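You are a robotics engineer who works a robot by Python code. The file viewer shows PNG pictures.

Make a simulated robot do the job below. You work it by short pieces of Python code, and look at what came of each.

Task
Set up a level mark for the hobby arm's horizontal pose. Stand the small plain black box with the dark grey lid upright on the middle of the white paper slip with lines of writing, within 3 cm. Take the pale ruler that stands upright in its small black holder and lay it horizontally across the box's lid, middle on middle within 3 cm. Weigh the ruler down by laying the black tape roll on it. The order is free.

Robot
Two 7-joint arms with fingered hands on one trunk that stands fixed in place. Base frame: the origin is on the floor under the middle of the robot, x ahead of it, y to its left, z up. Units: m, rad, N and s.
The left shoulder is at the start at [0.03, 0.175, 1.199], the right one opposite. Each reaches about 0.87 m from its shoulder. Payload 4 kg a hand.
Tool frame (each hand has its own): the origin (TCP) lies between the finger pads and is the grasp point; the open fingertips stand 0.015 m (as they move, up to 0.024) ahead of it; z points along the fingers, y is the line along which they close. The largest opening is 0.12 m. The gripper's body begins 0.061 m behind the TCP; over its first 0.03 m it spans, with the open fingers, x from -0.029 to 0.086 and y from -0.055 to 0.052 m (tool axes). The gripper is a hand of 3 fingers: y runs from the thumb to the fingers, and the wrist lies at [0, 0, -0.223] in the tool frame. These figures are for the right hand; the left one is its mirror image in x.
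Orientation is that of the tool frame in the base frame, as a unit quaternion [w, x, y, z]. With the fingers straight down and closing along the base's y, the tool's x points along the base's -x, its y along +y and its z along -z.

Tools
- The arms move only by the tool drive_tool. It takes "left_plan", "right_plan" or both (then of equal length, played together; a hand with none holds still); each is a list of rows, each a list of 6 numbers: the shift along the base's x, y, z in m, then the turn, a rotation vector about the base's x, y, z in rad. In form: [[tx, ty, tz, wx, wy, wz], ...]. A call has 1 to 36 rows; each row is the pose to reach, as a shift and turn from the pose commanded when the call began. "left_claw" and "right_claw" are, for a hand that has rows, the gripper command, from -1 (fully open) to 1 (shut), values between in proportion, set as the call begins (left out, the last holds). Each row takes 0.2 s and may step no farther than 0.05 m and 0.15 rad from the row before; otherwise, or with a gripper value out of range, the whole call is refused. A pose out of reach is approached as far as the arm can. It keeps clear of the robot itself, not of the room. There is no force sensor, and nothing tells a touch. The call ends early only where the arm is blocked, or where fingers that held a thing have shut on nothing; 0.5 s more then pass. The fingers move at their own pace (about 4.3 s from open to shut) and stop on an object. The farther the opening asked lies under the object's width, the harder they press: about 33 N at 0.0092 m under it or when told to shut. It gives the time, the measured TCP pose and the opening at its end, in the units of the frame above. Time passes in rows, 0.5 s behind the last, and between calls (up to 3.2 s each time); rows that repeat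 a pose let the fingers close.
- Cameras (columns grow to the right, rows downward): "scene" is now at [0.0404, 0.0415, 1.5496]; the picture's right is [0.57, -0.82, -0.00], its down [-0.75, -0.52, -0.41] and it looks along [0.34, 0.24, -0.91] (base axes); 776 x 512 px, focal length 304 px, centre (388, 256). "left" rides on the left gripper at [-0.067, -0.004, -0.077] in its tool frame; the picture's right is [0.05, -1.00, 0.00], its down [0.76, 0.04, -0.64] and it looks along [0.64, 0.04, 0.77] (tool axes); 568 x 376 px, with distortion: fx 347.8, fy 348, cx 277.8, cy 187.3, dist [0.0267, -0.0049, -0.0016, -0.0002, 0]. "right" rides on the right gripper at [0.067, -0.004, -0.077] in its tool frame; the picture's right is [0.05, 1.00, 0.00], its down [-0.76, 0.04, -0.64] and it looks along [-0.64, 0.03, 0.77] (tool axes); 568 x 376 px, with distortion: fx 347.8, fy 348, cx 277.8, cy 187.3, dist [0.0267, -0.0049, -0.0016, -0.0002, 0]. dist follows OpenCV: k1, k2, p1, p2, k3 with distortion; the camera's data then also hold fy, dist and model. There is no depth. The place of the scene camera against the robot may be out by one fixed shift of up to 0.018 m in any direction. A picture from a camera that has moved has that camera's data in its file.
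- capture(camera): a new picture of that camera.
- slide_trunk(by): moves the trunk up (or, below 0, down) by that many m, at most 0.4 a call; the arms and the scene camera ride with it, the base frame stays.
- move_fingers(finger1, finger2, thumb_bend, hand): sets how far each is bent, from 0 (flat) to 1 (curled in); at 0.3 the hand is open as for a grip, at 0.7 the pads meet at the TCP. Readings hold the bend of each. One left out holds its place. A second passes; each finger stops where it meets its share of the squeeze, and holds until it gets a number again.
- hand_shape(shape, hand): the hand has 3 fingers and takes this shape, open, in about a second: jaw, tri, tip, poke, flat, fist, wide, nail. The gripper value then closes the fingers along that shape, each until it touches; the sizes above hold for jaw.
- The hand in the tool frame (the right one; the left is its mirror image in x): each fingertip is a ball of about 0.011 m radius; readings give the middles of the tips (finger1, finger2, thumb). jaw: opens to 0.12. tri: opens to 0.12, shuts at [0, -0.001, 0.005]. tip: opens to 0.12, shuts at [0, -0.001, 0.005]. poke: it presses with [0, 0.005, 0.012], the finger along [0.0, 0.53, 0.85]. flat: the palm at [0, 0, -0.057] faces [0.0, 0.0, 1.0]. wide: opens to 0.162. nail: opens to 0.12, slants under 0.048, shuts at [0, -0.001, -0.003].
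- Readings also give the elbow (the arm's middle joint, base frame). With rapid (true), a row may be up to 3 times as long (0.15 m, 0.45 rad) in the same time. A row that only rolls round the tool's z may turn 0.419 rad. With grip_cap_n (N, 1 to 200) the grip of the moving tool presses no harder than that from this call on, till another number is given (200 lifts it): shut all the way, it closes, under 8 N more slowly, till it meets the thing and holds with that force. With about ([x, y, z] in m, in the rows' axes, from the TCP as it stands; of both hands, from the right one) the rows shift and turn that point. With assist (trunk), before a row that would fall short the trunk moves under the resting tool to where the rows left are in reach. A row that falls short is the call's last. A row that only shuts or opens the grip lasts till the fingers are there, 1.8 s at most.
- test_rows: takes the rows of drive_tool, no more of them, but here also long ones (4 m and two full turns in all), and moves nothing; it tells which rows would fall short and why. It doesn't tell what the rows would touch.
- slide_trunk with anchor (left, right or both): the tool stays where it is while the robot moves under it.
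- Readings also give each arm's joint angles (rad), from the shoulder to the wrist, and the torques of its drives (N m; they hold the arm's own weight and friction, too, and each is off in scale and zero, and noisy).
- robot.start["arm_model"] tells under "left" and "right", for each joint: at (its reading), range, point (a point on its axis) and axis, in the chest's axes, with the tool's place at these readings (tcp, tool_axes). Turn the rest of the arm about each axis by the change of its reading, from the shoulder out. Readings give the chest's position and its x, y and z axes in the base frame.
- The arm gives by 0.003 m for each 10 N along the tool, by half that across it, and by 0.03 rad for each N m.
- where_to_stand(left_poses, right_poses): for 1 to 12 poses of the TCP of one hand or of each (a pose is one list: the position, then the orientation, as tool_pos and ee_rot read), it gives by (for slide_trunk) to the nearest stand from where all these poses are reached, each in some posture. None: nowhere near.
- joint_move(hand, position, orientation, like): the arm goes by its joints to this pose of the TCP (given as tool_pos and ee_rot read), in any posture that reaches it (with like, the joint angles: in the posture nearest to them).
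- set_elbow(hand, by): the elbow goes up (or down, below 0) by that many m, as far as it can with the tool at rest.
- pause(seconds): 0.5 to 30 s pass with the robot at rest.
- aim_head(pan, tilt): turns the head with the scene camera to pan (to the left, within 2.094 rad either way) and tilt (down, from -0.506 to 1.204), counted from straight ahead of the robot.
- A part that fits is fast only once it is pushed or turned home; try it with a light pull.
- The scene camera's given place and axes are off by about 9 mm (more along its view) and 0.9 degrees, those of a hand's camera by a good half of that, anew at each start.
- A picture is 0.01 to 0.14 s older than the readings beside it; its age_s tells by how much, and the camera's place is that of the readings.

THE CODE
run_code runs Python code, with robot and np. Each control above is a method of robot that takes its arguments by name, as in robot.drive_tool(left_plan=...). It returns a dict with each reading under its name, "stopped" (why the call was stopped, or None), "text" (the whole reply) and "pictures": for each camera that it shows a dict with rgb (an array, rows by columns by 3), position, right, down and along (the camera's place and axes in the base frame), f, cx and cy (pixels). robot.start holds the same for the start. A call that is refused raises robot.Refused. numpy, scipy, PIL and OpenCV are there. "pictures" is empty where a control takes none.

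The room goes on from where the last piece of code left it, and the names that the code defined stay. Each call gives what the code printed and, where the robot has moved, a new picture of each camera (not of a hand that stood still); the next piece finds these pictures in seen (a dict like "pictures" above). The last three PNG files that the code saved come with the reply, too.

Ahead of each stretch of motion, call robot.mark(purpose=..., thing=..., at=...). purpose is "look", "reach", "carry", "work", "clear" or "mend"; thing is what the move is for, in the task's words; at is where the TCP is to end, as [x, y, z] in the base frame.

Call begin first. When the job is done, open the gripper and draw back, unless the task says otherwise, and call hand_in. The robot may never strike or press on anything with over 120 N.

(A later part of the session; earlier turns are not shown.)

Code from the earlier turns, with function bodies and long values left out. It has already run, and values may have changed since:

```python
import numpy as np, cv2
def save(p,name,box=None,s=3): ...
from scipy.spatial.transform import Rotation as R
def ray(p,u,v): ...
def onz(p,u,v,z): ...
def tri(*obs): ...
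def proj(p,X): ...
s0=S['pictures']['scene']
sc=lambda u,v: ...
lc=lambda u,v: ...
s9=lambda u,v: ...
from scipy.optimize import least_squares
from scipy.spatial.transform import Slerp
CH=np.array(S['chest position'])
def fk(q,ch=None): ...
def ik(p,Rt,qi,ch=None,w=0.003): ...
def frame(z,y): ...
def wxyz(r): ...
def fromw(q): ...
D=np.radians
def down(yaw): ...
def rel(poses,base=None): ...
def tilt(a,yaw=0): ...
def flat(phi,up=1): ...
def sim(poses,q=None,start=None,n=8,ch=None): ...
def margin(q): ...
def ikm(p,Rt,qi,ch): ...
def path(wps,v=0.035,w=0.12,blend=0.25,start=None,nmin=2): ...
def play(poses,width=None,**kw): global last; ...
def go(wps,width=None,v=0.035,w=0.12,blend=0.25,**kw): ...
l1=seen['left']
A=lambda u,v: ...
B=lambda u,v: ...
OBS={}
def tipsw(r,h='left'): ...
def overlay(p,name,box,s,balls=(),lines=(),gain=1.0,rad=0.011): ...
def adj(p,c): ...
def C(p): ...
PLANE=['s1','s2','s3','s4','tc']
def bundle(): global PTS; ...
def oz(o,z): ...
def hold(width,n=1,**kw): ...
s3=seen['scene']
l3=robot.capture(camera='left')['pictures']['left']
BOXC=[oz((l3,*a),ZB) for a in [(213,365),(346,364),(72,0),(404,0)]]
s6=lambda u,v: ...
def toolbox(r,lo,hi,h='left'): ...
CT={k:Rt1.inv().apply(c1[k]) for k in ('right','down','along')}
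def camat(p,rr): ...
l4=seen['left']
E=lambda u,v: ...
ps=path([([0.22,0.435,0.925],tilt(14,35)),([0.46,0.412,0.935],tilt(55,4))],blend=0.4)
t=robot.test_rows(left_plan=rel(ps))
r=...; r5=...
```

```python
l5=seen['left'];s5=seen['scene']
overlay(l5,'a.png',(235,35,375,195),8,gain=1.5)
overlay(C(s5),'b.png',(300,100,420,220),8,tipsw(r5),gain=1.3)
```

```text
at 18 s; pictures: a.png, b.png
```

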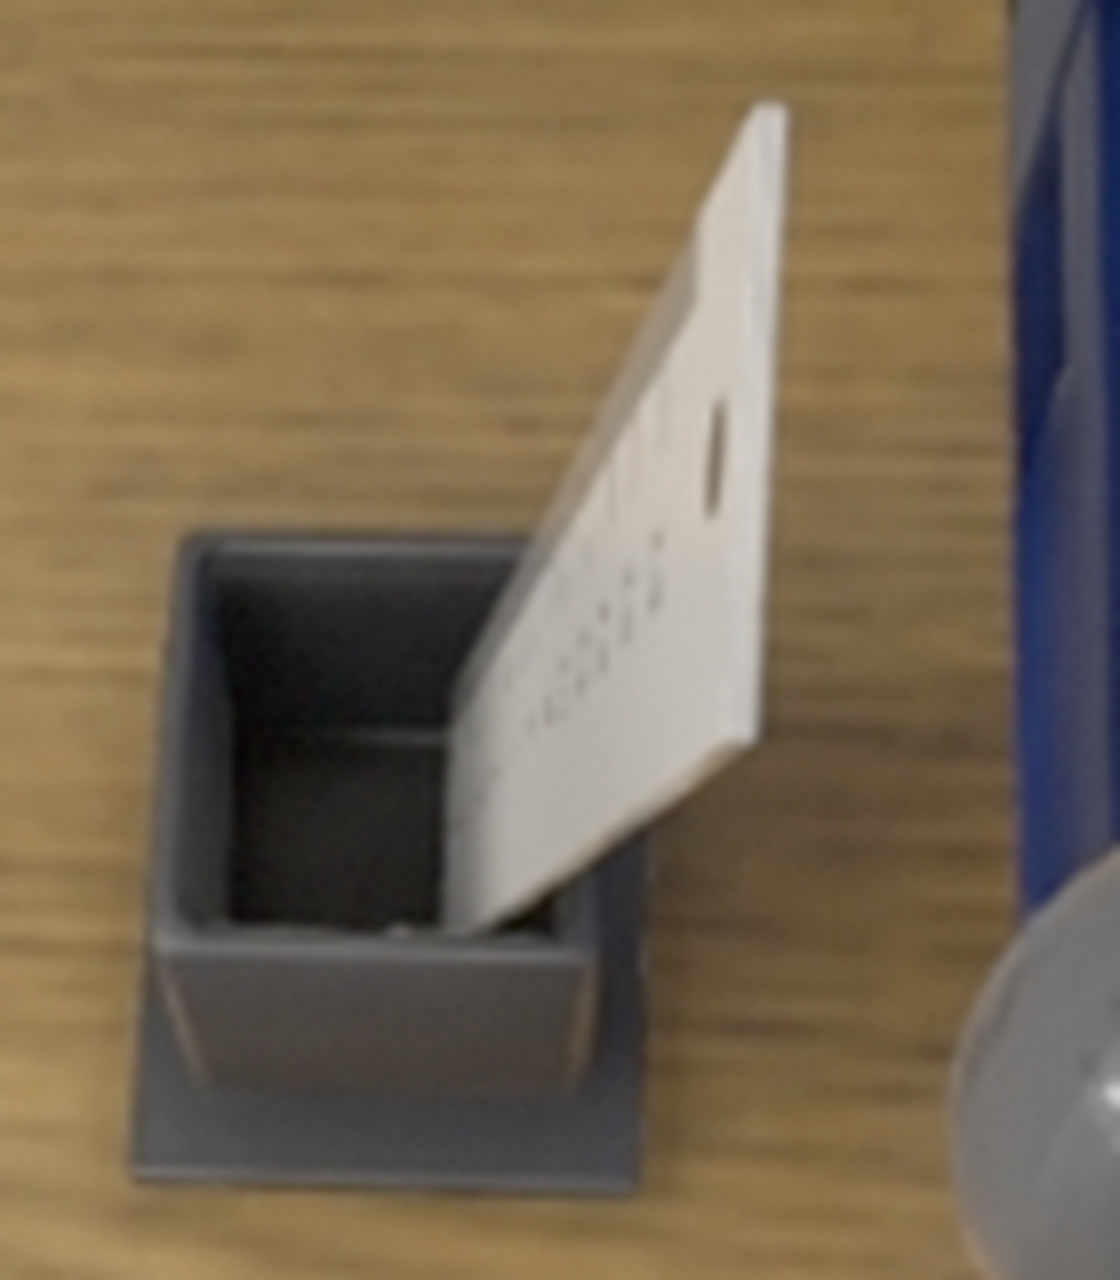

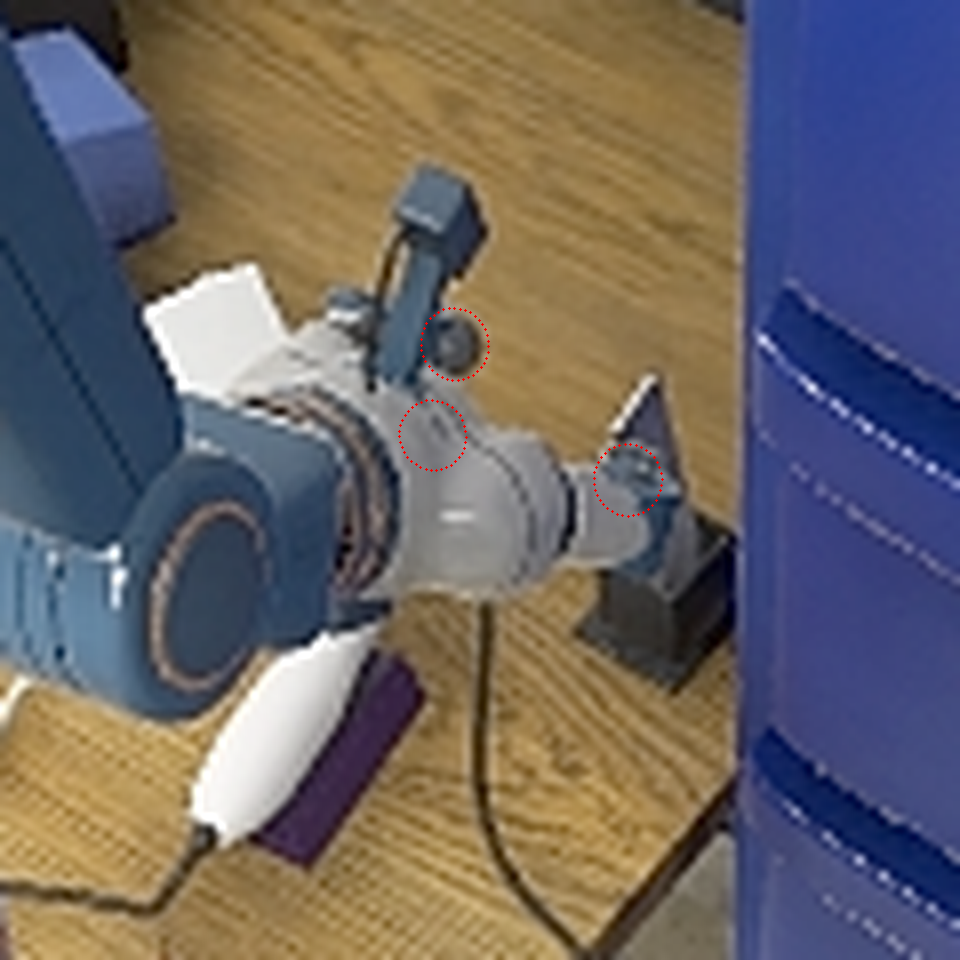

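```python
F=lambda u,v:(l5,235+u/8-.5,35+v/8-.5);G=lambda u,v:(s0,360+u/22-.5,138+v/22-.5)
OBS['r_near']=[F(742,740),G(366,350)];OBS['r_far']=[F(771,104),G(478,200)]
OBS['h1']=[F(135,1172),G(258,895)];OBS['h2']=[F(638,1180),G(535,1058)]
OBS['ht1']=[F(152,950),G(320,695)];OBS['ht2']=[F(598,958),G(527,818)]
bundle()
ZT=np.mean([PTS[n][2] for n in PLANE]);ZB=np.mean([PTS[n][2] for n in ('b1','b2','B1','B2')]);print(ZT,ZB)
print('ruler foot',[oz(F(*a),ZT+0.004) for a in [(455,700),(441,930),(470,930)]])
print('holder floor',[oz(F(*a),ZT+0.004) for a in [(232,735),(440,738)]])
print('holder top',[oz(F(*a),PTS['ht1'][2]) for a in [(183,535),(152,950),(598,958)]])
print('table edge',[oz((l5,*a),ZT) for a in [(361,10),(366,360)]])
```

```text
cost 9.434370953765143 61 {'S': array([-0.0043,  0.0089, -0.0023, -0.0061, -0.0002, -0.0066]), 'L': array([ 0.0031,  0.0031, -0.0012,  0.0009, -0.0007, -0.0048])} [0.0036 0.0039 0.0028 0.0059 0.0049 0.0044 0.0007 0.0006 0.001  0.0026
 0.0027 0.0036]
s1 [0.1061 0.491  0.7616] [0.0014 0.0011 0.002 ]
s2 [0.0892 0.3728 0.7618] [0.0009 0.0009 0.0019]
s3 [0.0198 0.3821 0.7617] [0.0016 0.0011 0.002 ]
s4 [0.0367 0.5006 0.7617] [0.0012 0.001  0.002 ]
tc [-0.0537  0.3496  0.7616] [0.0015 0.0012 0.002 ]
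b1 [0.2617 0.4018 0.8498] [0.0012 0.0007 0.0017]
b2 [0.2599 0.3567 0.8504] [0.0012 0.0007 0.0017]
noz [0.3018 0.4749 0.7761] [0.0014 0.0015 0.0033]
sc1 [0.2754 0.4467 0.7869] [0.0012 0.001  0.0024]
sc2 [0.188  0.4535 0.7863] [0.0022 0.0012 0.0029]
sc3 [0.239  0.4062 0.7866] [0.0014 0.0011 0.0031]
stick [0.214  0.3759 0.7767] [0.0015 0.001  0.0031]
trig [0.2215 0.4596 0.7787] [0.0028 0.0019 0.0043]
cross [0.2686 0.5719 0.7686] [0.0028 0.0038 0.0082]
small [0.2105 0.5783 0.7746] [0.0032 0.0037 0.0075]
kink [0.3094 0.4803 0.7822] [0.0019 0.0024 0.005 ]
B1 [0.033  0.3846 0.848 ] [0.0009 0.0013 0.0012]
B2 [0.0778 0.3791 0.849 ] [0.0007 0.0012 0.0012]
r_near [0.4812 0.3935 0.9286] [0.0019 0.0008 0.0037]
r_far [0.5064 0.3932 0.9341] [0.0027 0.0008 0.0036]
h1 [0.5074 0.4379 0.7692] [0.0023 0.0014 0.0069]
h2 [0.5084 0.3884 0.7685] [0.002  0.0009 0.0056]
ht1 [0.5171 0.4328 0.8058] [0.0028 0.0014 0.0068]
ht2 [0.5163 0.3944 0.809 ] [0.0023 0.0009 0.0054]
0.7616530878651537 0.849321912324213
ruler foot [array([0.5605, 0.4083, 0.7657]), array([0.535 , 0.4088, 0.7657]), array([0.5351, 0.4058, 0.7657])]
holder floor [array([0.5559, 0.4313, 0.7657]), array([0.5561, 0.4097, 0.7657])]
holder top [array([0.5568, 0.4326, 0.8058]), array([0.5171, 0.4329, 0.8058]), array([0.5175, 0.3943, 0.8058])]
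table edge [array([0.6745, 0.3489, 0.7617]), array([0.3818, 0.3497, 0.7617])]
at 18 s; pictures: none, as the robot has not moved
```

```python
def segd(p,uv,X1,X2):
    o,d=ray(p,*uv);n=np.cross(X1-o,X2-o);n/=np.linalg.norm(n);return (d@n)*p['f']
def rmodel(x):
    Rr=R.from_rotvec(x[3:6]).as_matrix();w,n,u=Rr.T
    return lambda a,b,c:x[:3]+a*w*x[6]/2+b*n*x[8]/2-c*u*x[7]   # a: -1 near/+1 far, b:+1 printed face, c:0 top/1 foot
cl,cs=C(l5),C(s0)
def fr(x):
    m=rmodel(x);res=[]
    res+=list((proj(cl,m(-1,0,0))-F(742,740)[1:])/.5)+list((proj(cl,m(1,0,0))-F(771,104)[1:])/.5)
    res+=list((proj(cs,m(-1,0,0))-G(366,350)[1:])/.7)+list((proj(cs,m(1,0,0))-G(478,200)[1:])/.7)
    res+=[segd(cl,F(*a)[1:],m(-1,1,1),m(1,1,1))/.5 for a in [(452,730),(441,920)]]
    res+=[segd(cl,F(*a)[1:],m(1,1,0),m(1,1,1))/.7 for a in [(752,108),(700,210),(600,420),(500,615)]]
    res+=[segd(cl,F(*a)[1:],m(-1,-1,0),m(-1,-1,1))/.7 for a in [(755,745),(650,822),(495,928)]]
    res+=[segd(cl,F(*a)[1:],m(-1,-1,0),m(1,-1,0))/.5 for a in [(787,115),(759,730)]]
    res+=[segd(cs,G(*a)[1:],m(-1,0,0),m(-1,0,1))/.7 for a in [(425,570),(470,730)]]
    res+=[segd(cs,G(*a)[1:],m(1,0,0),m(1,0,1))/.7 for a in [(560,500),(610,680)]]
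    res+=[(m(-1,0,1)[2]-(ZT+0.004))/0.0015]
    return res
f=least_squares(fr,np.r_[0.494,0.3934,0.931,0.08,-0.31,0,0.027,0.17,0.002],x_scale=0.01);RX=f.x;m=rmodel(RX)
print(RX,f.fun.round(1),np.sqrt(np.diag(np.linalg.inv(f.jac.T@f.jac))))
RW,RN,RU=R.from_rotvec(RX[3:6]).as_matrix().T;print(RW,RN,RU,m(0,0,1))
L=[[m(-1,b,0),m(1,b,0),m(1,b,1),m(-1,b,1),m(-1,b,0)] for b in (-1,1)]
overlay(cl,'a.png',(235,35,375,195),6,lines=L,gain=1.5);overlay(cs,'b.png',(360,138,400,194),14,lines=L,gain=1.5)
BOXC=[oz(E(*a),ZB) for a in [(686,1152),(1018,1030),(492,52),(55,290)]];BC=np.mean(BOXC,0);print(BOXC,BC)
ax=(BOXC[2]+BOXC[3]-BOXC[0]-BOXC[1]);BY=np.degrees(np.arctan2(ax[1],ax[0]));print(BY)
```

```text
[ 0.4938  0.3934  0.9312  0.0853 -0.3002  0.0053  0.0252  0.1701  0.0014] [ 0.   0.1  0.2  0.1 -0.3  0.7  0.  -0.7  0.3 -0.6  0.   0.2 -0.6 -0.2
 -0.2 -0.4  0.3 -0.2  0.  -0.1  0.1 -0.3 -0.6 -0.1] [0.0012 0.0002 0.0019 0.0031 0.0052 0.0063 0.0005 0.0027 0.0002]
[ 0.9553 -0.0074  0.2956] [-0.018   0.9964  0.0831] [-0.2952 -0.0847  0.9517] [0.544  0.4078 0.7693]
[array([0.0336, 0.3852, 0.8493]), array([0.0779, 0.3792, 0.8493]), array([0.0953, 0.4886, 0.8493]), array([0.0495, 0.4951, 0.8493])] [0.0641 0.437  0.8493]
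81.34822680816315
at 18 s; pictures: a.png, b.png
```

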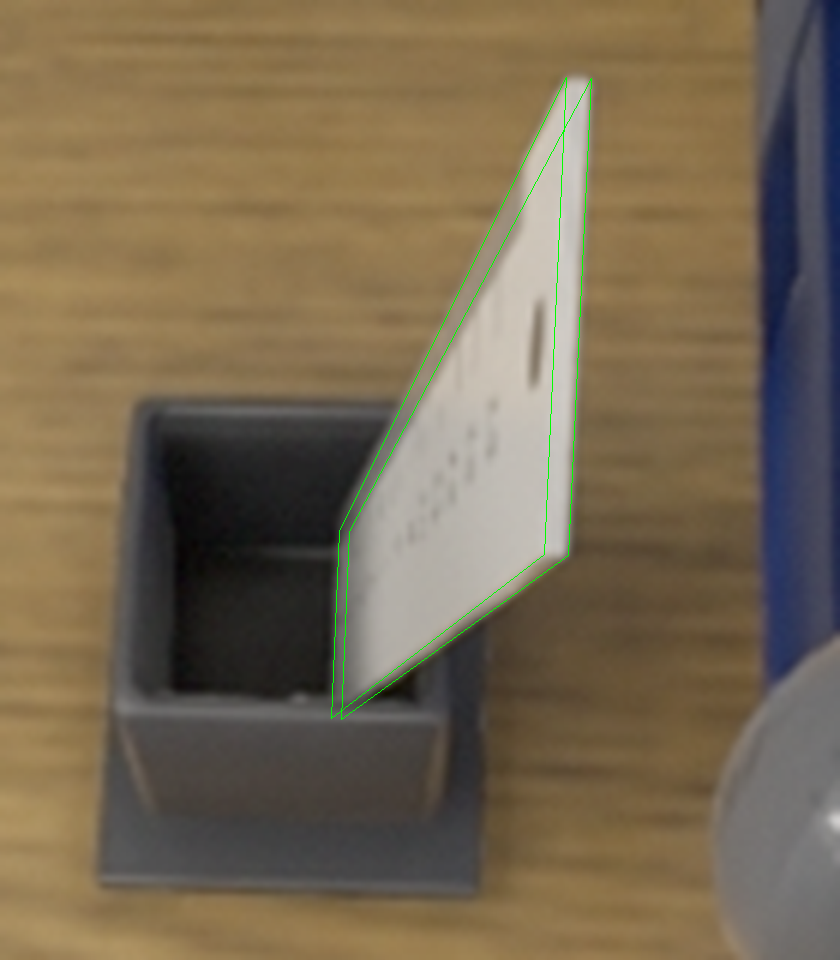

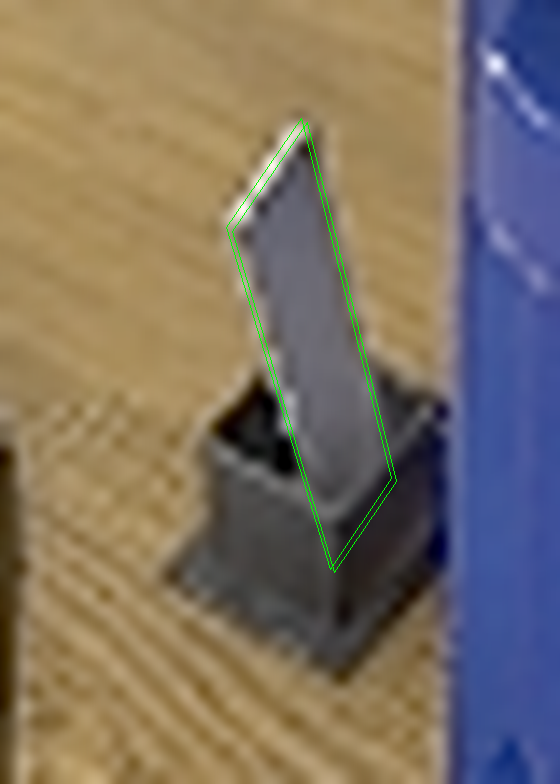

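```python
overlay(l5,'a.png',(340,0,568,376),3.5,gain=1.8)
overlay(s3,'b.png',(370,10,470,310),4.4,gain=1.5)
print(r5['left_fingertips'])
```

```text
[[-0.0156, 0.0358, 0.0051], [0.0148, 0.0354, 0.0042], [0.0001, -0.0366, 0.0033]]
at 18 s; pictures: a.png, b.png
```

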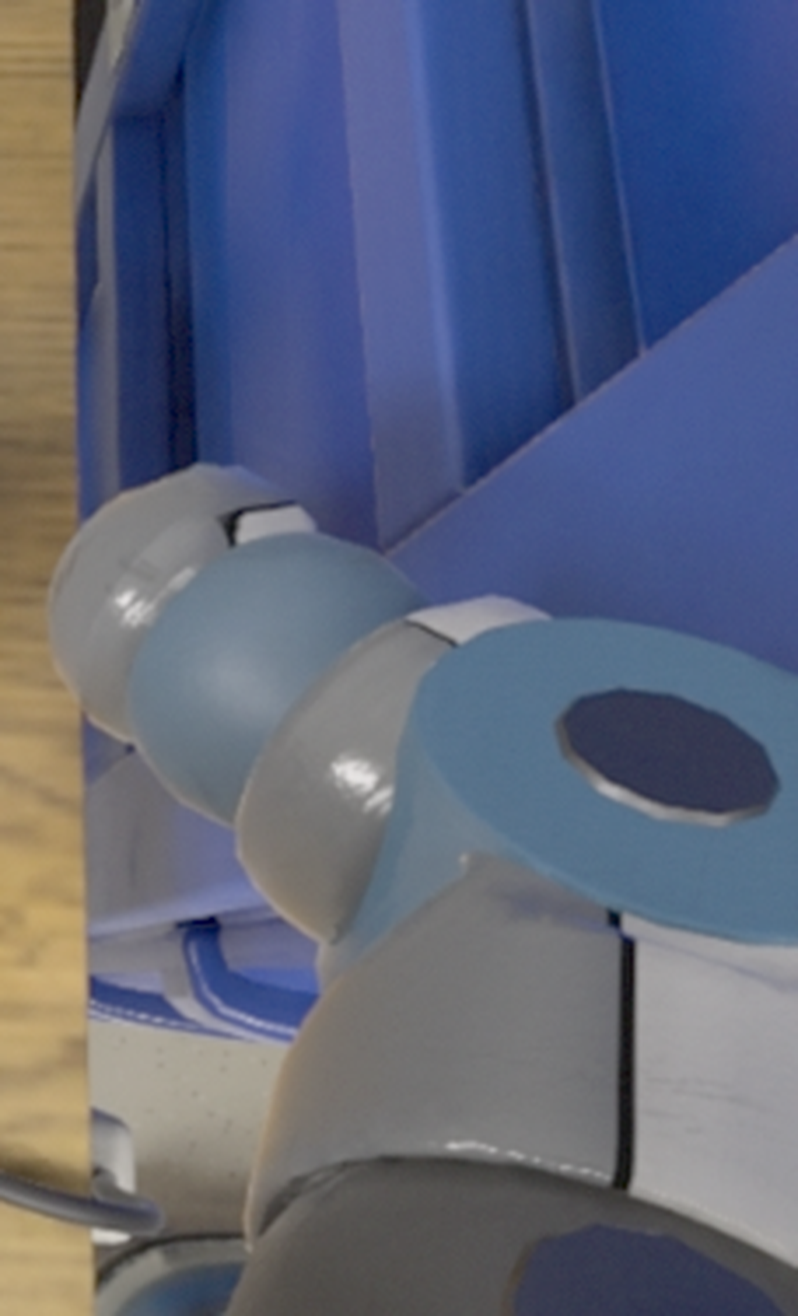

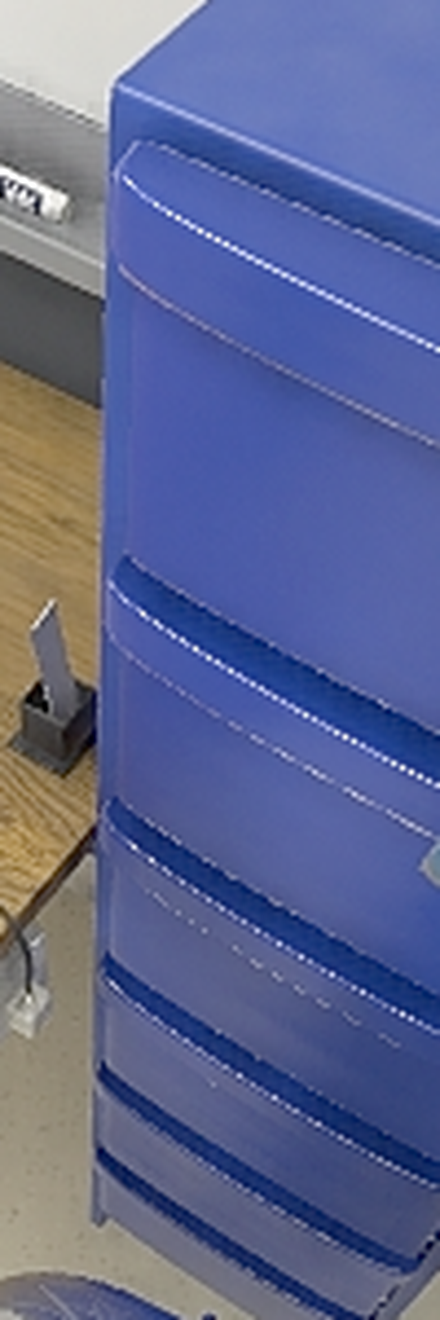

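```python
def plane(p,a,b):
    o,d1=ray(p,*a);_,d2=ray(p,*b);n=np.cross(d1,d2);return o,n/np.linalg.norm(n)
o1,n1=plane(cs,(395.2,30),(391.8,198))
for a in [(365.2,266.6),(416.5,258)]:
    o,d=ray(cl,*a);print('corner',o+d*((o1-o)@n1)/(d@n1))
for a in [(165,935),(180,1000),(240,1035)]:
    o,d=ray(cl,340+a[0]/3.5,a[1]/3.5);print('handle',o+d*(0.74-o[2])/d[2])
# thumb knuckle axis cap in the tool frame (on the side face x=-0.012)
ct=dict(l1,**CT)
for a in [(530,216),(460,205)]:
    o,d=ray(ct,*a);print('knuckle',o+d*(-0.013-o[0])/d[0])
def grasp(a,t,s=0.035):
    z0=np.cos(D(a))*(-RU)+np.sin(D(a))*RW
    rr=frame(np.cos(D(t))*z0+np.sin(D(t))*RN,RN)
    return RX[:3]-s*RU-rr.apply([0,-0.0015,0.0055]),rr
RRul=R.from_rotvec(RX[3:6]);RMID=RX[:3]-RU*RX[7]/2
def lay(g,dang,h=0.0,mid=None):
    u=-np.array([np.cos(D(dang)),np.sin(D(dang)),0]);Rn=frame(u,[0,0,1]);T=Rn*RRul.inv()
    mid=BC+[0,0,0.001+h] if mid is None else mid
    return mid+T.apply(g[0]-RMID),T*g[1]
for a,t in ((55,0),(55,10),(62,10),(70,10)):
    g=grasp(a,t);l=lay(g,BY+90)
    print(a,t,'grasp',g[0],'body',[g[0]+g[1].apply([0,-0.055,z]) for z in (-0.03,-0.06,-0.09)],'wrist',g[0]+g[1].apply([0,0,-.223]))
    print('  lay',l[0],'wrist',l[0]+l[1].apply([0,0,-.223]),'low',l[0]+l[1].apply([0,-0.055,-.08]))
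    print('  ',ikm(l[0],l[1],np.array([0.8,1.1,0.1,1.8,1.3,-1.7,0.5]),CH))
```

```text
corner [0.4523 0.3199 0.6178]
corner [0.4517 0.3199 0.7885]
handle [0.447 0.327 0.74 ]
handle [0.4328 0.3242 0.74  ]
handle [0.4258 0.3112 0.74  ]
knuckle [-0.013  -0.0536 -0.0276]
knuckle [-0.013  -0.0415 -0.0237]
55 0 grasp [0.4989 0.3976 0.8996] body [array([0.4713, 0.3416, 0.9042]), array([0.4427, 0.3403, 0.9133]), array([0.4142, 0.339 , 0.9224])] wrist [0.2866 0.3882 0.9674]
  lay [0.116  0.4246 0.8518] wrist [0.215  0.2247 0.8518] low [0.1515 0.3529 0.7968]
   (array([ 0.3406,  1.5596, -0.297 ,  2.0425,  1.6994, -1.5278,  0.5751]), np.float64(1.6947055449880115e-06))
55 10 grasp [0.4987 0.3967 0.8996] body [array([0.4807, 0.3366, 0.9008]), array([0.4527, 0.3302, 0.9093]), array([0.4247, 0.3238, 0.9178])] wrist [0.2904 0.3487 0.9631]
  lay [0.1161 0.4244 0.8508] wrist [0.2135 0.2276 0.8121] low [0.1468 0.3624 0.7828]
   (array([ 0.2994,  1.6894, -0.365 ,  1.9007,  1.8386, -1.5887,  0.5232]), np.float64(1.1743293060327581e-05))
62 10 grasp [0.4985 0.3967 0.8989] body [array([0.48  , 0.3369, 0.8977]), array([0.4511, 0.3307, 0.9028]), array([0.4221, 0.3245, 0.9078])] wrist [0.2836 0.3508 0.9365]
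  lay [0.1154 0.4241 0.8508] wrist [0.1882 0.2169 0.8121] low [0.1384 0.3588 0.7828]
   (array([ 0.2824,  1.7349, -0.373 ,  1.9476,  1.7661, -1.6143,  0.6178]), np.float64(1.921764724761517e-05))
70 10 grasp [0.4984 0.3968 0.8982] body [array([0.4795, 0.3372, 0.8942]), array([0.4501, 0.3313, 0.8952]), array([0.4207, 0.3255, 0.8961])] wrist [0.2798 0.3534 0.9054]
  lay [0.1147 0.4239 0.8508] wrist [0.1579 0.2086 0.8121] low [0.1283 0.3561 0.7828]
   (array([ 0.2669,  1.7949, -0.3891,  1.9929,  1.6899, -1.6536,  0.7248]), np.float64(3.388707495462156e-05))
at 18 s; pictures: none, as the robot has not moved
```

```python
def grasp2(a,pitch=5,s=0.035,dy=0.001):
    z0=np.cos(D(a))*(-RU)+np.sin(D(a))*RW
    rr=R.from_rotvec(RW*D(pitch))*frame(z0,RN)
    return RX[:3]-s*RU-rr.apply([0,-0.0015,0.0055])+[0,dy,0],rr
def arc(p0,r0,p1,r1,n=6,bulge=(0,0,0)):
    w0=p0+r0.apply([0,0,-.223]);w1=p1+r1.apply([0,0,-.223]);sl=Slerp([0,1],R.concatenate([r0,r1]))
    return [(w0+(w1-w0)*s+np.array(bulge)*4*s*(1-s)+sl(s).apply([0,0,.223]),sl(s)) for s in np.linspace(0,1,n+1)[1:]]
for a in (55,62):
    g=grasp2(a);print(a,g[0],g[1].as_matrix().T,'body',[g[0]+g[1].apply([0,-0.055,z]) for z in (-0.03,-0.06,-0.09)])
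    gg=grasp(a,12.5);l=lay(gg,BY+90);ft=gg[1].inv().apply(m(0,0,1)-gg[0])
    up=(g[0]+RU*0.07,g[1]);pre=(l[0]+[0,0,0.05],l[1])
    seq=[(g[0]-g[1].apply([0,0,0.037]),g[1]),g,up]+arc(*up,*pre)+[l]
    for p,rr in seq: print(p,'foot',p+rr.apply(ft),'wrist',p+rr.apply([0,0,-.223]))
    print(robot.test_rows(left_plan=rel(seq))['text'])
    seq=[(g[0]-g[1].apply([0,0,0.037]),g[1]),g,up,pre,l]
    print('straight',robot.test_rows(left_plan=rel(seq))['text'])
```

```text
55 [0.4988 0.3983 0.8997] [[-0.3083  0.1445 -0.9402]
 [-0.0436  0.9852  0.1658]
 [ 0.9503  0.0921 -0.2975]] body [array([0.4727, 0.3414, 0.8995]), array([0.4442, 0.3386, 0.9085]), array([0.4157, 0.3359, 0.9174])]
[0.4637 0.3949 0.9107] foot [0.5075 0.4004 0.7795] wrist [0.2518 0.3744 0.9771]
[0.4988 0.3983 0.8997] foot [0.5426 0.4038 0.7685] wrist [0.2869 0.3778 0.9661]
[0.4782 0.3924 0.9664] foot [0.522  0.3979 0.8351] wrist [0.2663 0.3719 1.0327]
[0.4404 0.434  0.9086] foot [0.453  0.4731 0.7764] wrist [0.2573 0.3481 1.0026]
[0.3837 0.4696 0.8709] foot [0.3589 0.5328 0.7503] wrist [0.2484 0.3244 0.9726]
[0.3146 0.4912 0.8544] foot [0.2514 0.5656 0.7562] wrist [0.2395 0.3006 0.9425]
[0.2412 0.4926 0.8571] foot [0.1437 0.5639 0.7894] wrist [0.2306 0.2768 0.9124]
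[0.1723 0.4704 0.8747] foot [0.0494 0.5246 0.8411] wrist [0.2216 0.2531 0.8824]
[0.1161 0.4244 0.9006] foot [-0.02    0.4498  0.9003] wrist [0.2127 0.2293 0.8523]
[0.1161 0.4244 0.8506] foot [-0.02    0.4498  0.8503] wrist [0.2127 0.2293 0.8023]
every row is in reach
left fingertips at the last pose, as now bent (base frame): [[0.13, 0.428, 0.887], [0.103, 0.414, 0.886], [0.11, 0.434, 0.815]]
straight every row is in reach
left fingertips at the last pose, as now bent (base frame): [[0.13, 0.428, 0.887], [0.103, 0.414, 0.886], [0.11, 0.434, 0.815]]
62 [0.4987 0.3984 0.8991] [[-0.1902  0.1547 -0.9695]
 [-0.0436  0.9852  0.1658]
 [ 0.9808  0.0738 -0.1807]] body [array([0.4716, 0.342 , 0.8954]), array([0.4422, 0.3398, 0.9008]), array([0.4128, 0.3376, 0.9062])]
[0.4624 0.3957 0.9058] foot [0.5065 0.4041 0.7754] wrist [0.2437 0.3793 0.9461]
[0.4987 0.3984 0.8991] foot [0.5428 0.4069 0.7687] wrist [0.28   0.382  0.9394]
[0.478  0.3925 0.9657] foot [0.5221 0.4009 0.8353] wrist [0.2593 0.3761 1.006 ]
[0.4434 0.4295 0.9102] foot [0.4564 0.4712 0.7794] wrist [0.2473 0.3498 0.9804]
[0.3896 0.4625 0.8731] foot [0.3652 0.5278 0.7541] wrist [0.2354 0.3236 0.9548]
[0.322  0.4835 0.8559] foot [0.2594 0.5595 0.7594] wrist [0.2234 0.2974 0.9292]
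[0.2483 0.4862 0.8576] foot [0.1516 0.5585 0.7911] wrist [0.2115 0.2712 0.9036]
[0.1768 0.4667 0.8744] foot [0.0546 0.5215 0.8415] wrist [0.1995 0.2449 0.8779]
[0.1154 0.4241 0.9006] foot [-0.02    0.4498  0.9003] wrist [0.1876 0.2187 0.8523]
[0.1154 0.4241 0.8506] foot [-0.02    0.4498  0.8503] wrist [0.1876 0.2187 0.8023]
every row is in reach
left fingertips at the last pose, as now bent (base frame): [[0.13, 0.426, 0.887], [0.102, 0.415, 0.886], [0.111, 0.434, 0.815]]
straight every row is in reach
left fingertips at the last pose, as now bent (base frame): [[0.13, 0.426, 0.887], [0.102, 0.415, 0.886], [0.111, 0.434, 0.815]]
at 18 s; pictures: scene
```

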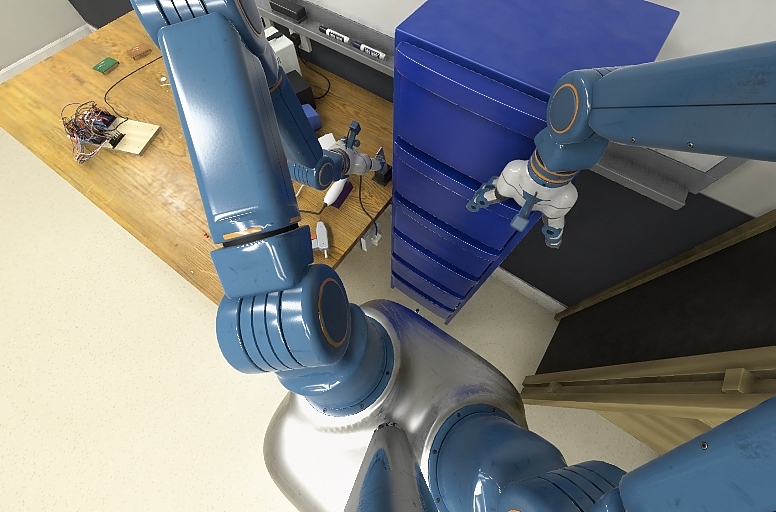

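```python
g=grasp2(60)
robot.mark(purpose='reach',thing='pale ruler',at=[float(v) for v in g[0]])
r6=r=go([(g[0]-g[1].apply([0,0,0.035])+[0,0.002,0],g[1])],width=0.028,w=0.11)
print(r['left_fingertips'])
```

```text
rows 6 stopped None t 19.6 pos [0.463, 0.3971, 0.9067] cmd [0.4646 0.3976 0.9068] roterr [-0.0011 -0.0021 -0.0041] w 0.0281 q [0.78, 1.019, -0.14, 2.084, -0.723, -1.442, 1.166] chest [0.001, -0.0004, 1.1985]
[[-0.015, 0.0241, 0.0047], [0.0153, 0.0242, 0.0045], [0.0002, -0.0254, 0.0033]]
at 20 s; pictures: scene, left
```

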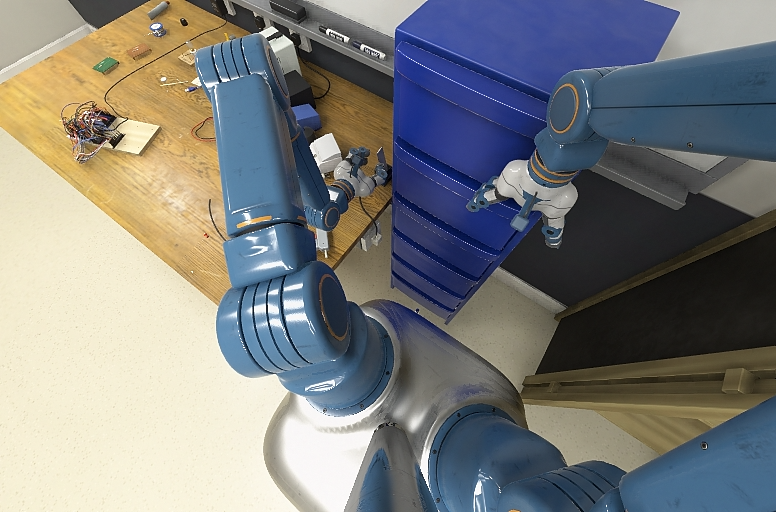

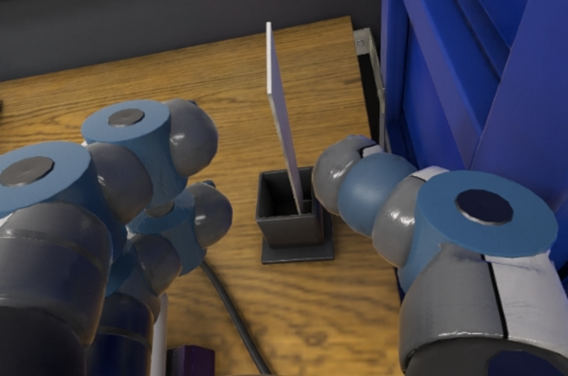

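```python
l6=seen['left'];s6p=seen['scene']
overlay(C(l6),'a.png',(160,10,360,280),5,tipsw(r6),lines=L,gain=1.4)
print(proj(C(l6),m(-1,0,0)),proj(C(l6),m(1,0,0)))
overlay(C(l6),'b.png',(245,12,305,112),10,gain=1.2)
```

```text
[264.8356  82.339 ] [263.7816  10.9725]
at 20 s; pictures: a.png, b.png
```

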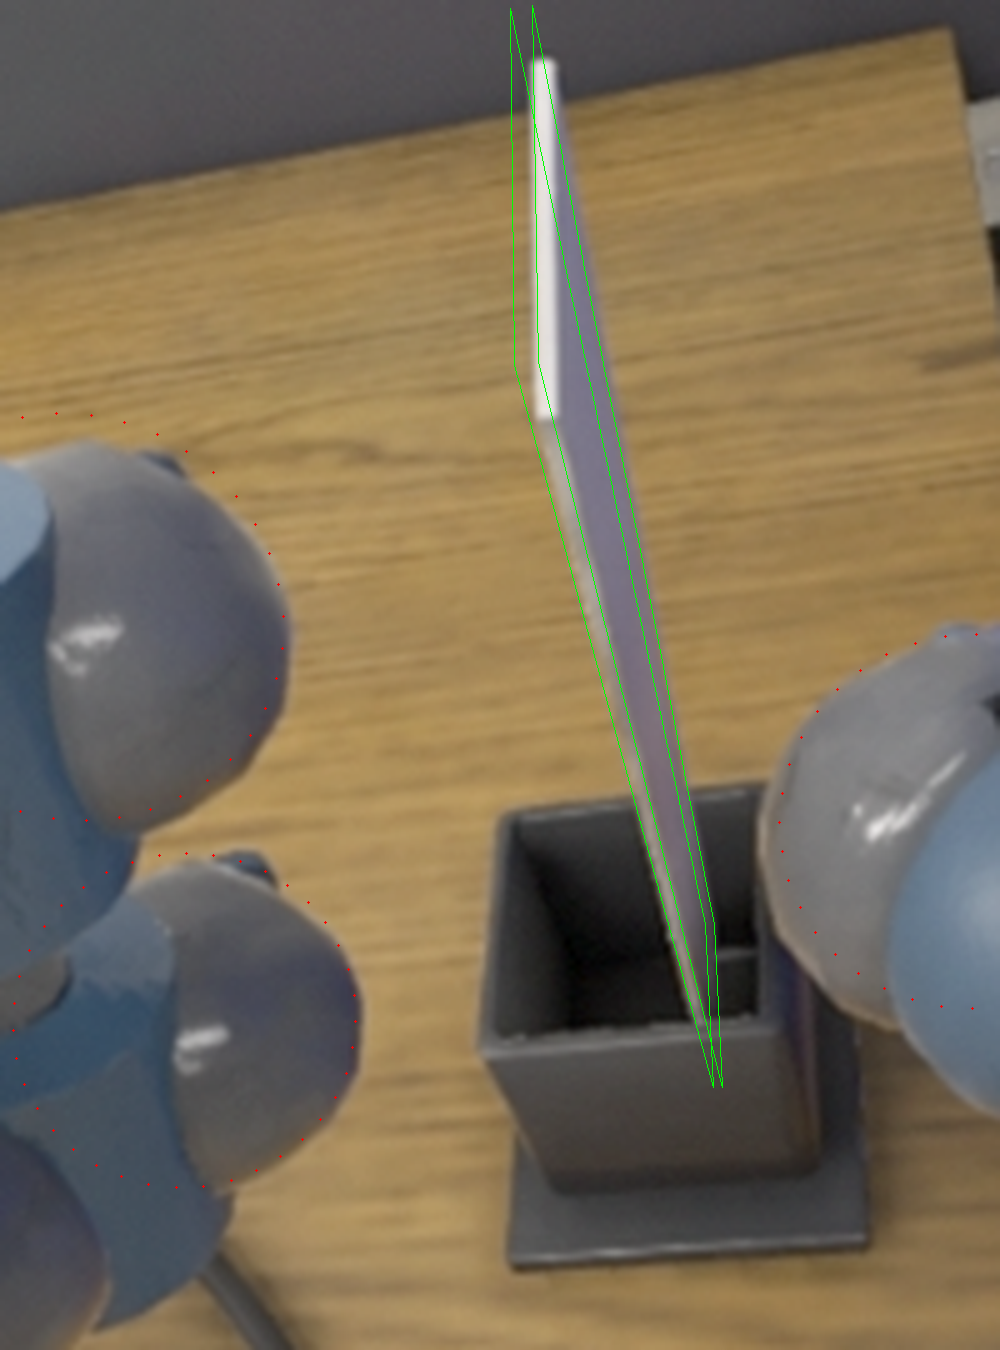

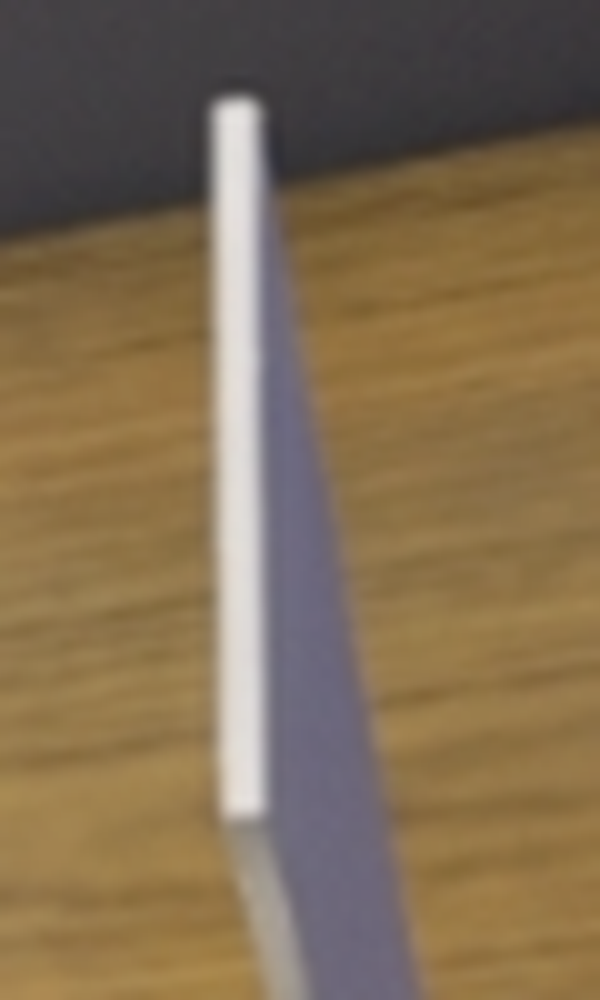

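```python
H=lambda u,v:(l6,160+u/5-.5,10+v/5-.5);H2=lambda u,v:(l6,245+u/10-.5,12+v/10-.5)
OBS['r_near'].append(H2(244,819));OBS['r_far'].append(H2(236,97))
OBS['h1'].append(H(508,1256));OBS['h2'].append(H(868,1236));OBS['ht1'].append(H(480,1056));OBS['ht2'].append(H(779,1040))
bundle()
ZT=np.mean([PTS[n][2] for n in PLANE]);ZB=np.mean([PTS[n][2] for n in ('b1','b2','B1','B2')]);print(ZT,ZB)
cl,cs,c6=C(l5),C(s0),C(l6)
def fr2(x):
    m=rmodel(x);res=fr(x)
    res+=list((proj(c6,m(-1,0,0))-H2(244,819)[1:])/1)+list((proj(c6,m(1,0,0))-H2(236,97)[1:])/1)
    res+=[segd(c6,H(692,1018)[1:],m(-1,1,0),m(-1,1,1))/1]
    return res
f=least_squares(fr2,RX,x_scale=0.01);RX=f.x;m=rmodel(RX)
print(RX,f.fun.round(1))
RW,RN,RU=R.from_rotvec(RX[3:6]).as_matrix().T;RRul=R.from_rotvec(RX[3:6]);RMID=RX[:3]-RU*RX[7]/2;print(RW,RN,RU,m(0,0,1))
g=grasp2(60,s=0.032);print(g[0],g[1].as_matrix().T)
for a in [(484,208),(556,225)]:
    o,d=ray(ct,*a);k=o+d*(-0.013-o[0])/d[0];print('knuckle',k,g[0]+g[1].apply(k))
```

```text
cost 15.063968548596522 73 {'S': array([-0.0053,  0.0062, -0.0035, -0.0114,  0.0004, -0.0032]), 'L': array([ 0.0029,  0.0029, -0.0007,  0.0009, -0.0006, -0.0046])} [0.0035 0.0034 0.0027 0.0048 0.0047 0.0037 0.0007 0.0006 0.0009 0.0026
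 0.0026 0.0033]
s1 [0.1058 0.4911 0.761 ] [0.0014 0.0011 0.0019]
s2 [0.0889 0.3728 0.7612] [0.0009 0.0009 0.0018]
s3 [0.0195 0.3821 0.7611] [0.0016 0.0011 0.0019]
s4 [0.0364 0.5006 0.7611] [0.0012 0.001  0.0019]
tc [-0.054   0.3496  0.761 ] [0.0015 0.0012 0.0019]
b1 [0.2612 0.4019 0.8488] [0.0011 0.0007 0.0016]
b2 [0.2593 0.3567 0.8494] [0.0011 0.0006 0.0016]
noz [0.3015 0.475  0.7752] [0.0014 0.0015 0.0033]
sc1 [0.2749 0.447  0.7856] [0.0012 0.001  0.0023]
sc2 [0.1876 0.4536 0.7854] [0.0022 0.0012 0.0028]
sc3 [0.2382 0.4063 0.7848] [0.0013 0.0011 0.003 ]
stick [0.2131 0.3759 0.7749] [0.0014 0.001  0.003 ]
trig [0.2208 0.4599 0.7774] [0.0028 0.0019 0.0043]
cross [0.2681 0.5723 0.767 ] [0.0028 0.0038 0.0082]
small [0.21   0.5785 0.7735] [0.0032 0.0037 0.0075]
kink [0.3089 0.4805 0.7809] [0.0019 0.0024 0.005 ]
B1 [0.0329 0.3847 0.8476] [0.0009 0.0013 0.0012]
B2 [0.0776 0.3792 0.8486] [0.0007 0.0012 0.0011]
r_near [0.4834 0.3936 0.923 ] [0.0009 0.0007 0.0011]
r_far [0.5083 0.3933 0.9308] [0.0011 0.0007 0.0011]
h1 [0.5086 0.4387 0.7645] [0.0017 0.0011 0.0039]
h2 [0.5103 0.3884 0.7607] [0.0017 0.0007 0.0038]
ht1 [0.5186 0.4335 0.8016] [0.0017 0.001  0.0031]
ht2 [0.5191 0.395  0.7993] [0.0017 0.0007 0.0031]
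0.761057590901272 0.8485988708111561
[ 0.4967  0.3933  0.9262  0.0903 -0.2939  0.0018  0.0263  0.1651  0.0015] [-0.8  0.6 -0.1  0.7  0.3  1.1  1.  -0.7  0.3 -0.4 -0.1  0.  -0.9 -0.7
 -0.2 -0.2  0.8 -0.1  0.6  0.2  0.2  0.3 -0.2 -0.   1.4 -1.5  1.2 -0.7
  0.5]
[ 0.9571 -0.0114  0.2894] [-0.0149  0.9959  0.0887] [-0.2892 -0.0892  0.9531] [0.5444 0.408  0.7688]
[0.5005 0.3982 0.8972] [[-0.2302  0.1578 -0.9603]
 [-0.0401  0.9844  0.1714]
 [ 0.9723  0.0779 -0.2202]]
knuckle [-0.013  -0.0459 -0.0249] [0.4812 0.349  0.9073]
knuckle [-0.013  -0.057  -0.0303] [0.4764 0.3377 0.9066]
at 20 s; pictures: none, as the robot has not moved
```

```python
robot.mark(purpose='reach',thing='pale ruler',at=[float(v) for v in g[0]])
r7a=go([g],v=0.02)
r7=r=hold(0.0,grip_cap_n=15)
print(r['left_fingertips'],r['left_bend'])
```

```text
rows 4 stopped None t 20.7 pos [0.5005, 0.398, 0.8975] cmd [0.5005 0.3982 0.8972] roterr [-0.0009 -0.0025 -0.0017] w 0.0281 q [0.744, 1.054, -0.105, 1.977, -0.668, -1.36, 1.183] chest [0.001, -0.0005, 1.1985]
rows 1 stopped None t 22.4 pos [0.5002, 0.3982, 0.8971] cmd [0.5005 0.3982 0.8972] roterr [ 0.0005 -0.0013 -0.0004] w 0.0007 q [0.744, 1.054, -0.106, 1.977, -0.668, -1.358, 1.183] chest [0.001, -0.0004, 1.1985]
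[[-0.0153, 0.0082, 0.0071], [0.0153, 0.0085, 0.0073], [0.0006, -0.0112, 0.0023]] [0.67, 0.67, 0.71]
at 22 s; pictures: scene, left
```

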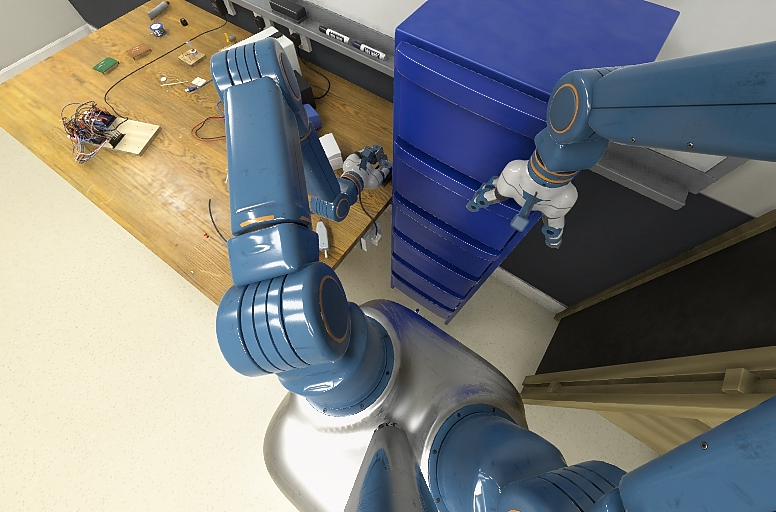

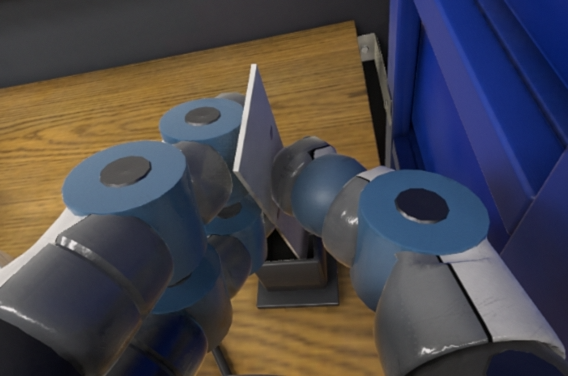

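```python
l7=seen['left']
print([proj(C(l7),PTS[n]) for n in ('h1','h2')])
robot.mark(purpose='carry',thing='pale ruler',at=[0.115,0.424,0.851])
r8=r=go([(g[0]+[-0.009,0.001,0.055],g[1]),(g[0]+[-0.035,0.012,0.095],g[1])],v=0.022,blend=0.2)
print(r['left_fingertips'],r['left_bend'])
```

```text
[array([257.4575, 307.0122]), array([339.2445, 302.9866])]
rows 7 stopped None t 24.2 pos [0.4653, 0.4107, 0.9926] cmd [0.4655 0.4102 0.9922] roterr [-0.0008 -0.0015  0.0011] w 0.001 q [0.737, 0.744, -0.155, 2.231, -0.733, -1.33, 1.237] chest [0.0004, 0.0004, 1.1997]
[[-0.0153, 0.0082, 0.0071], [0.0161, 0.0072, 0.0062], [0.0001, -0.009, 0.0025]] [0.66, 0.73, 0.73]
at 24 s; pictures: scene, left
```

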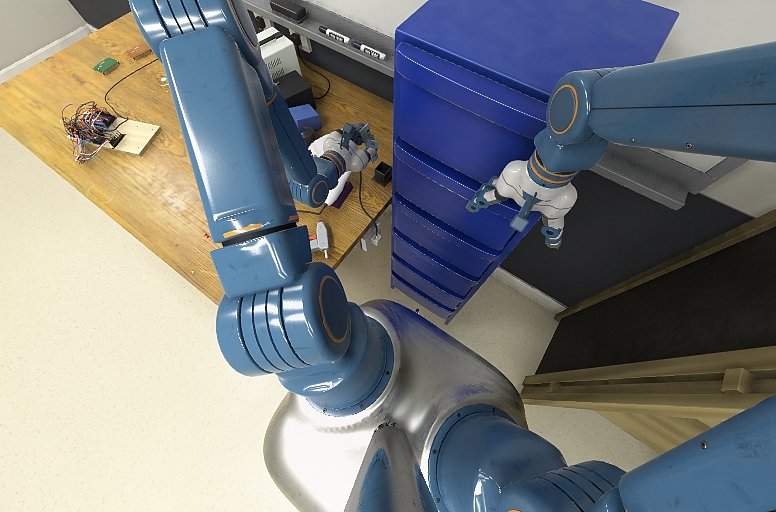

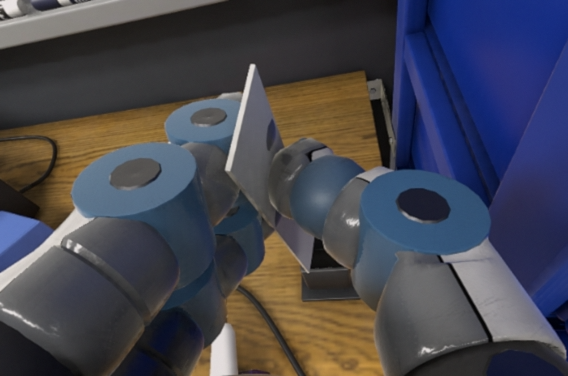

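```python
l8=seen['left'];s8=seen['scene']
rc=robot.capture(camera='left');l8b=rc['pictures']['left'];print(rc['text'][:600])
overlay(C(l7),'a.png',(200,50,350,300),5,gain=1.6)
overlay(C(l8b),'b.png',(200,50,350,300),5,gain=1.6)
overlay(C(s8),'c.png',(325,110,400,195),14,gain=1.4)
```

```text
taken
at 24 s; pictures: a.png, b.png, c.png
```

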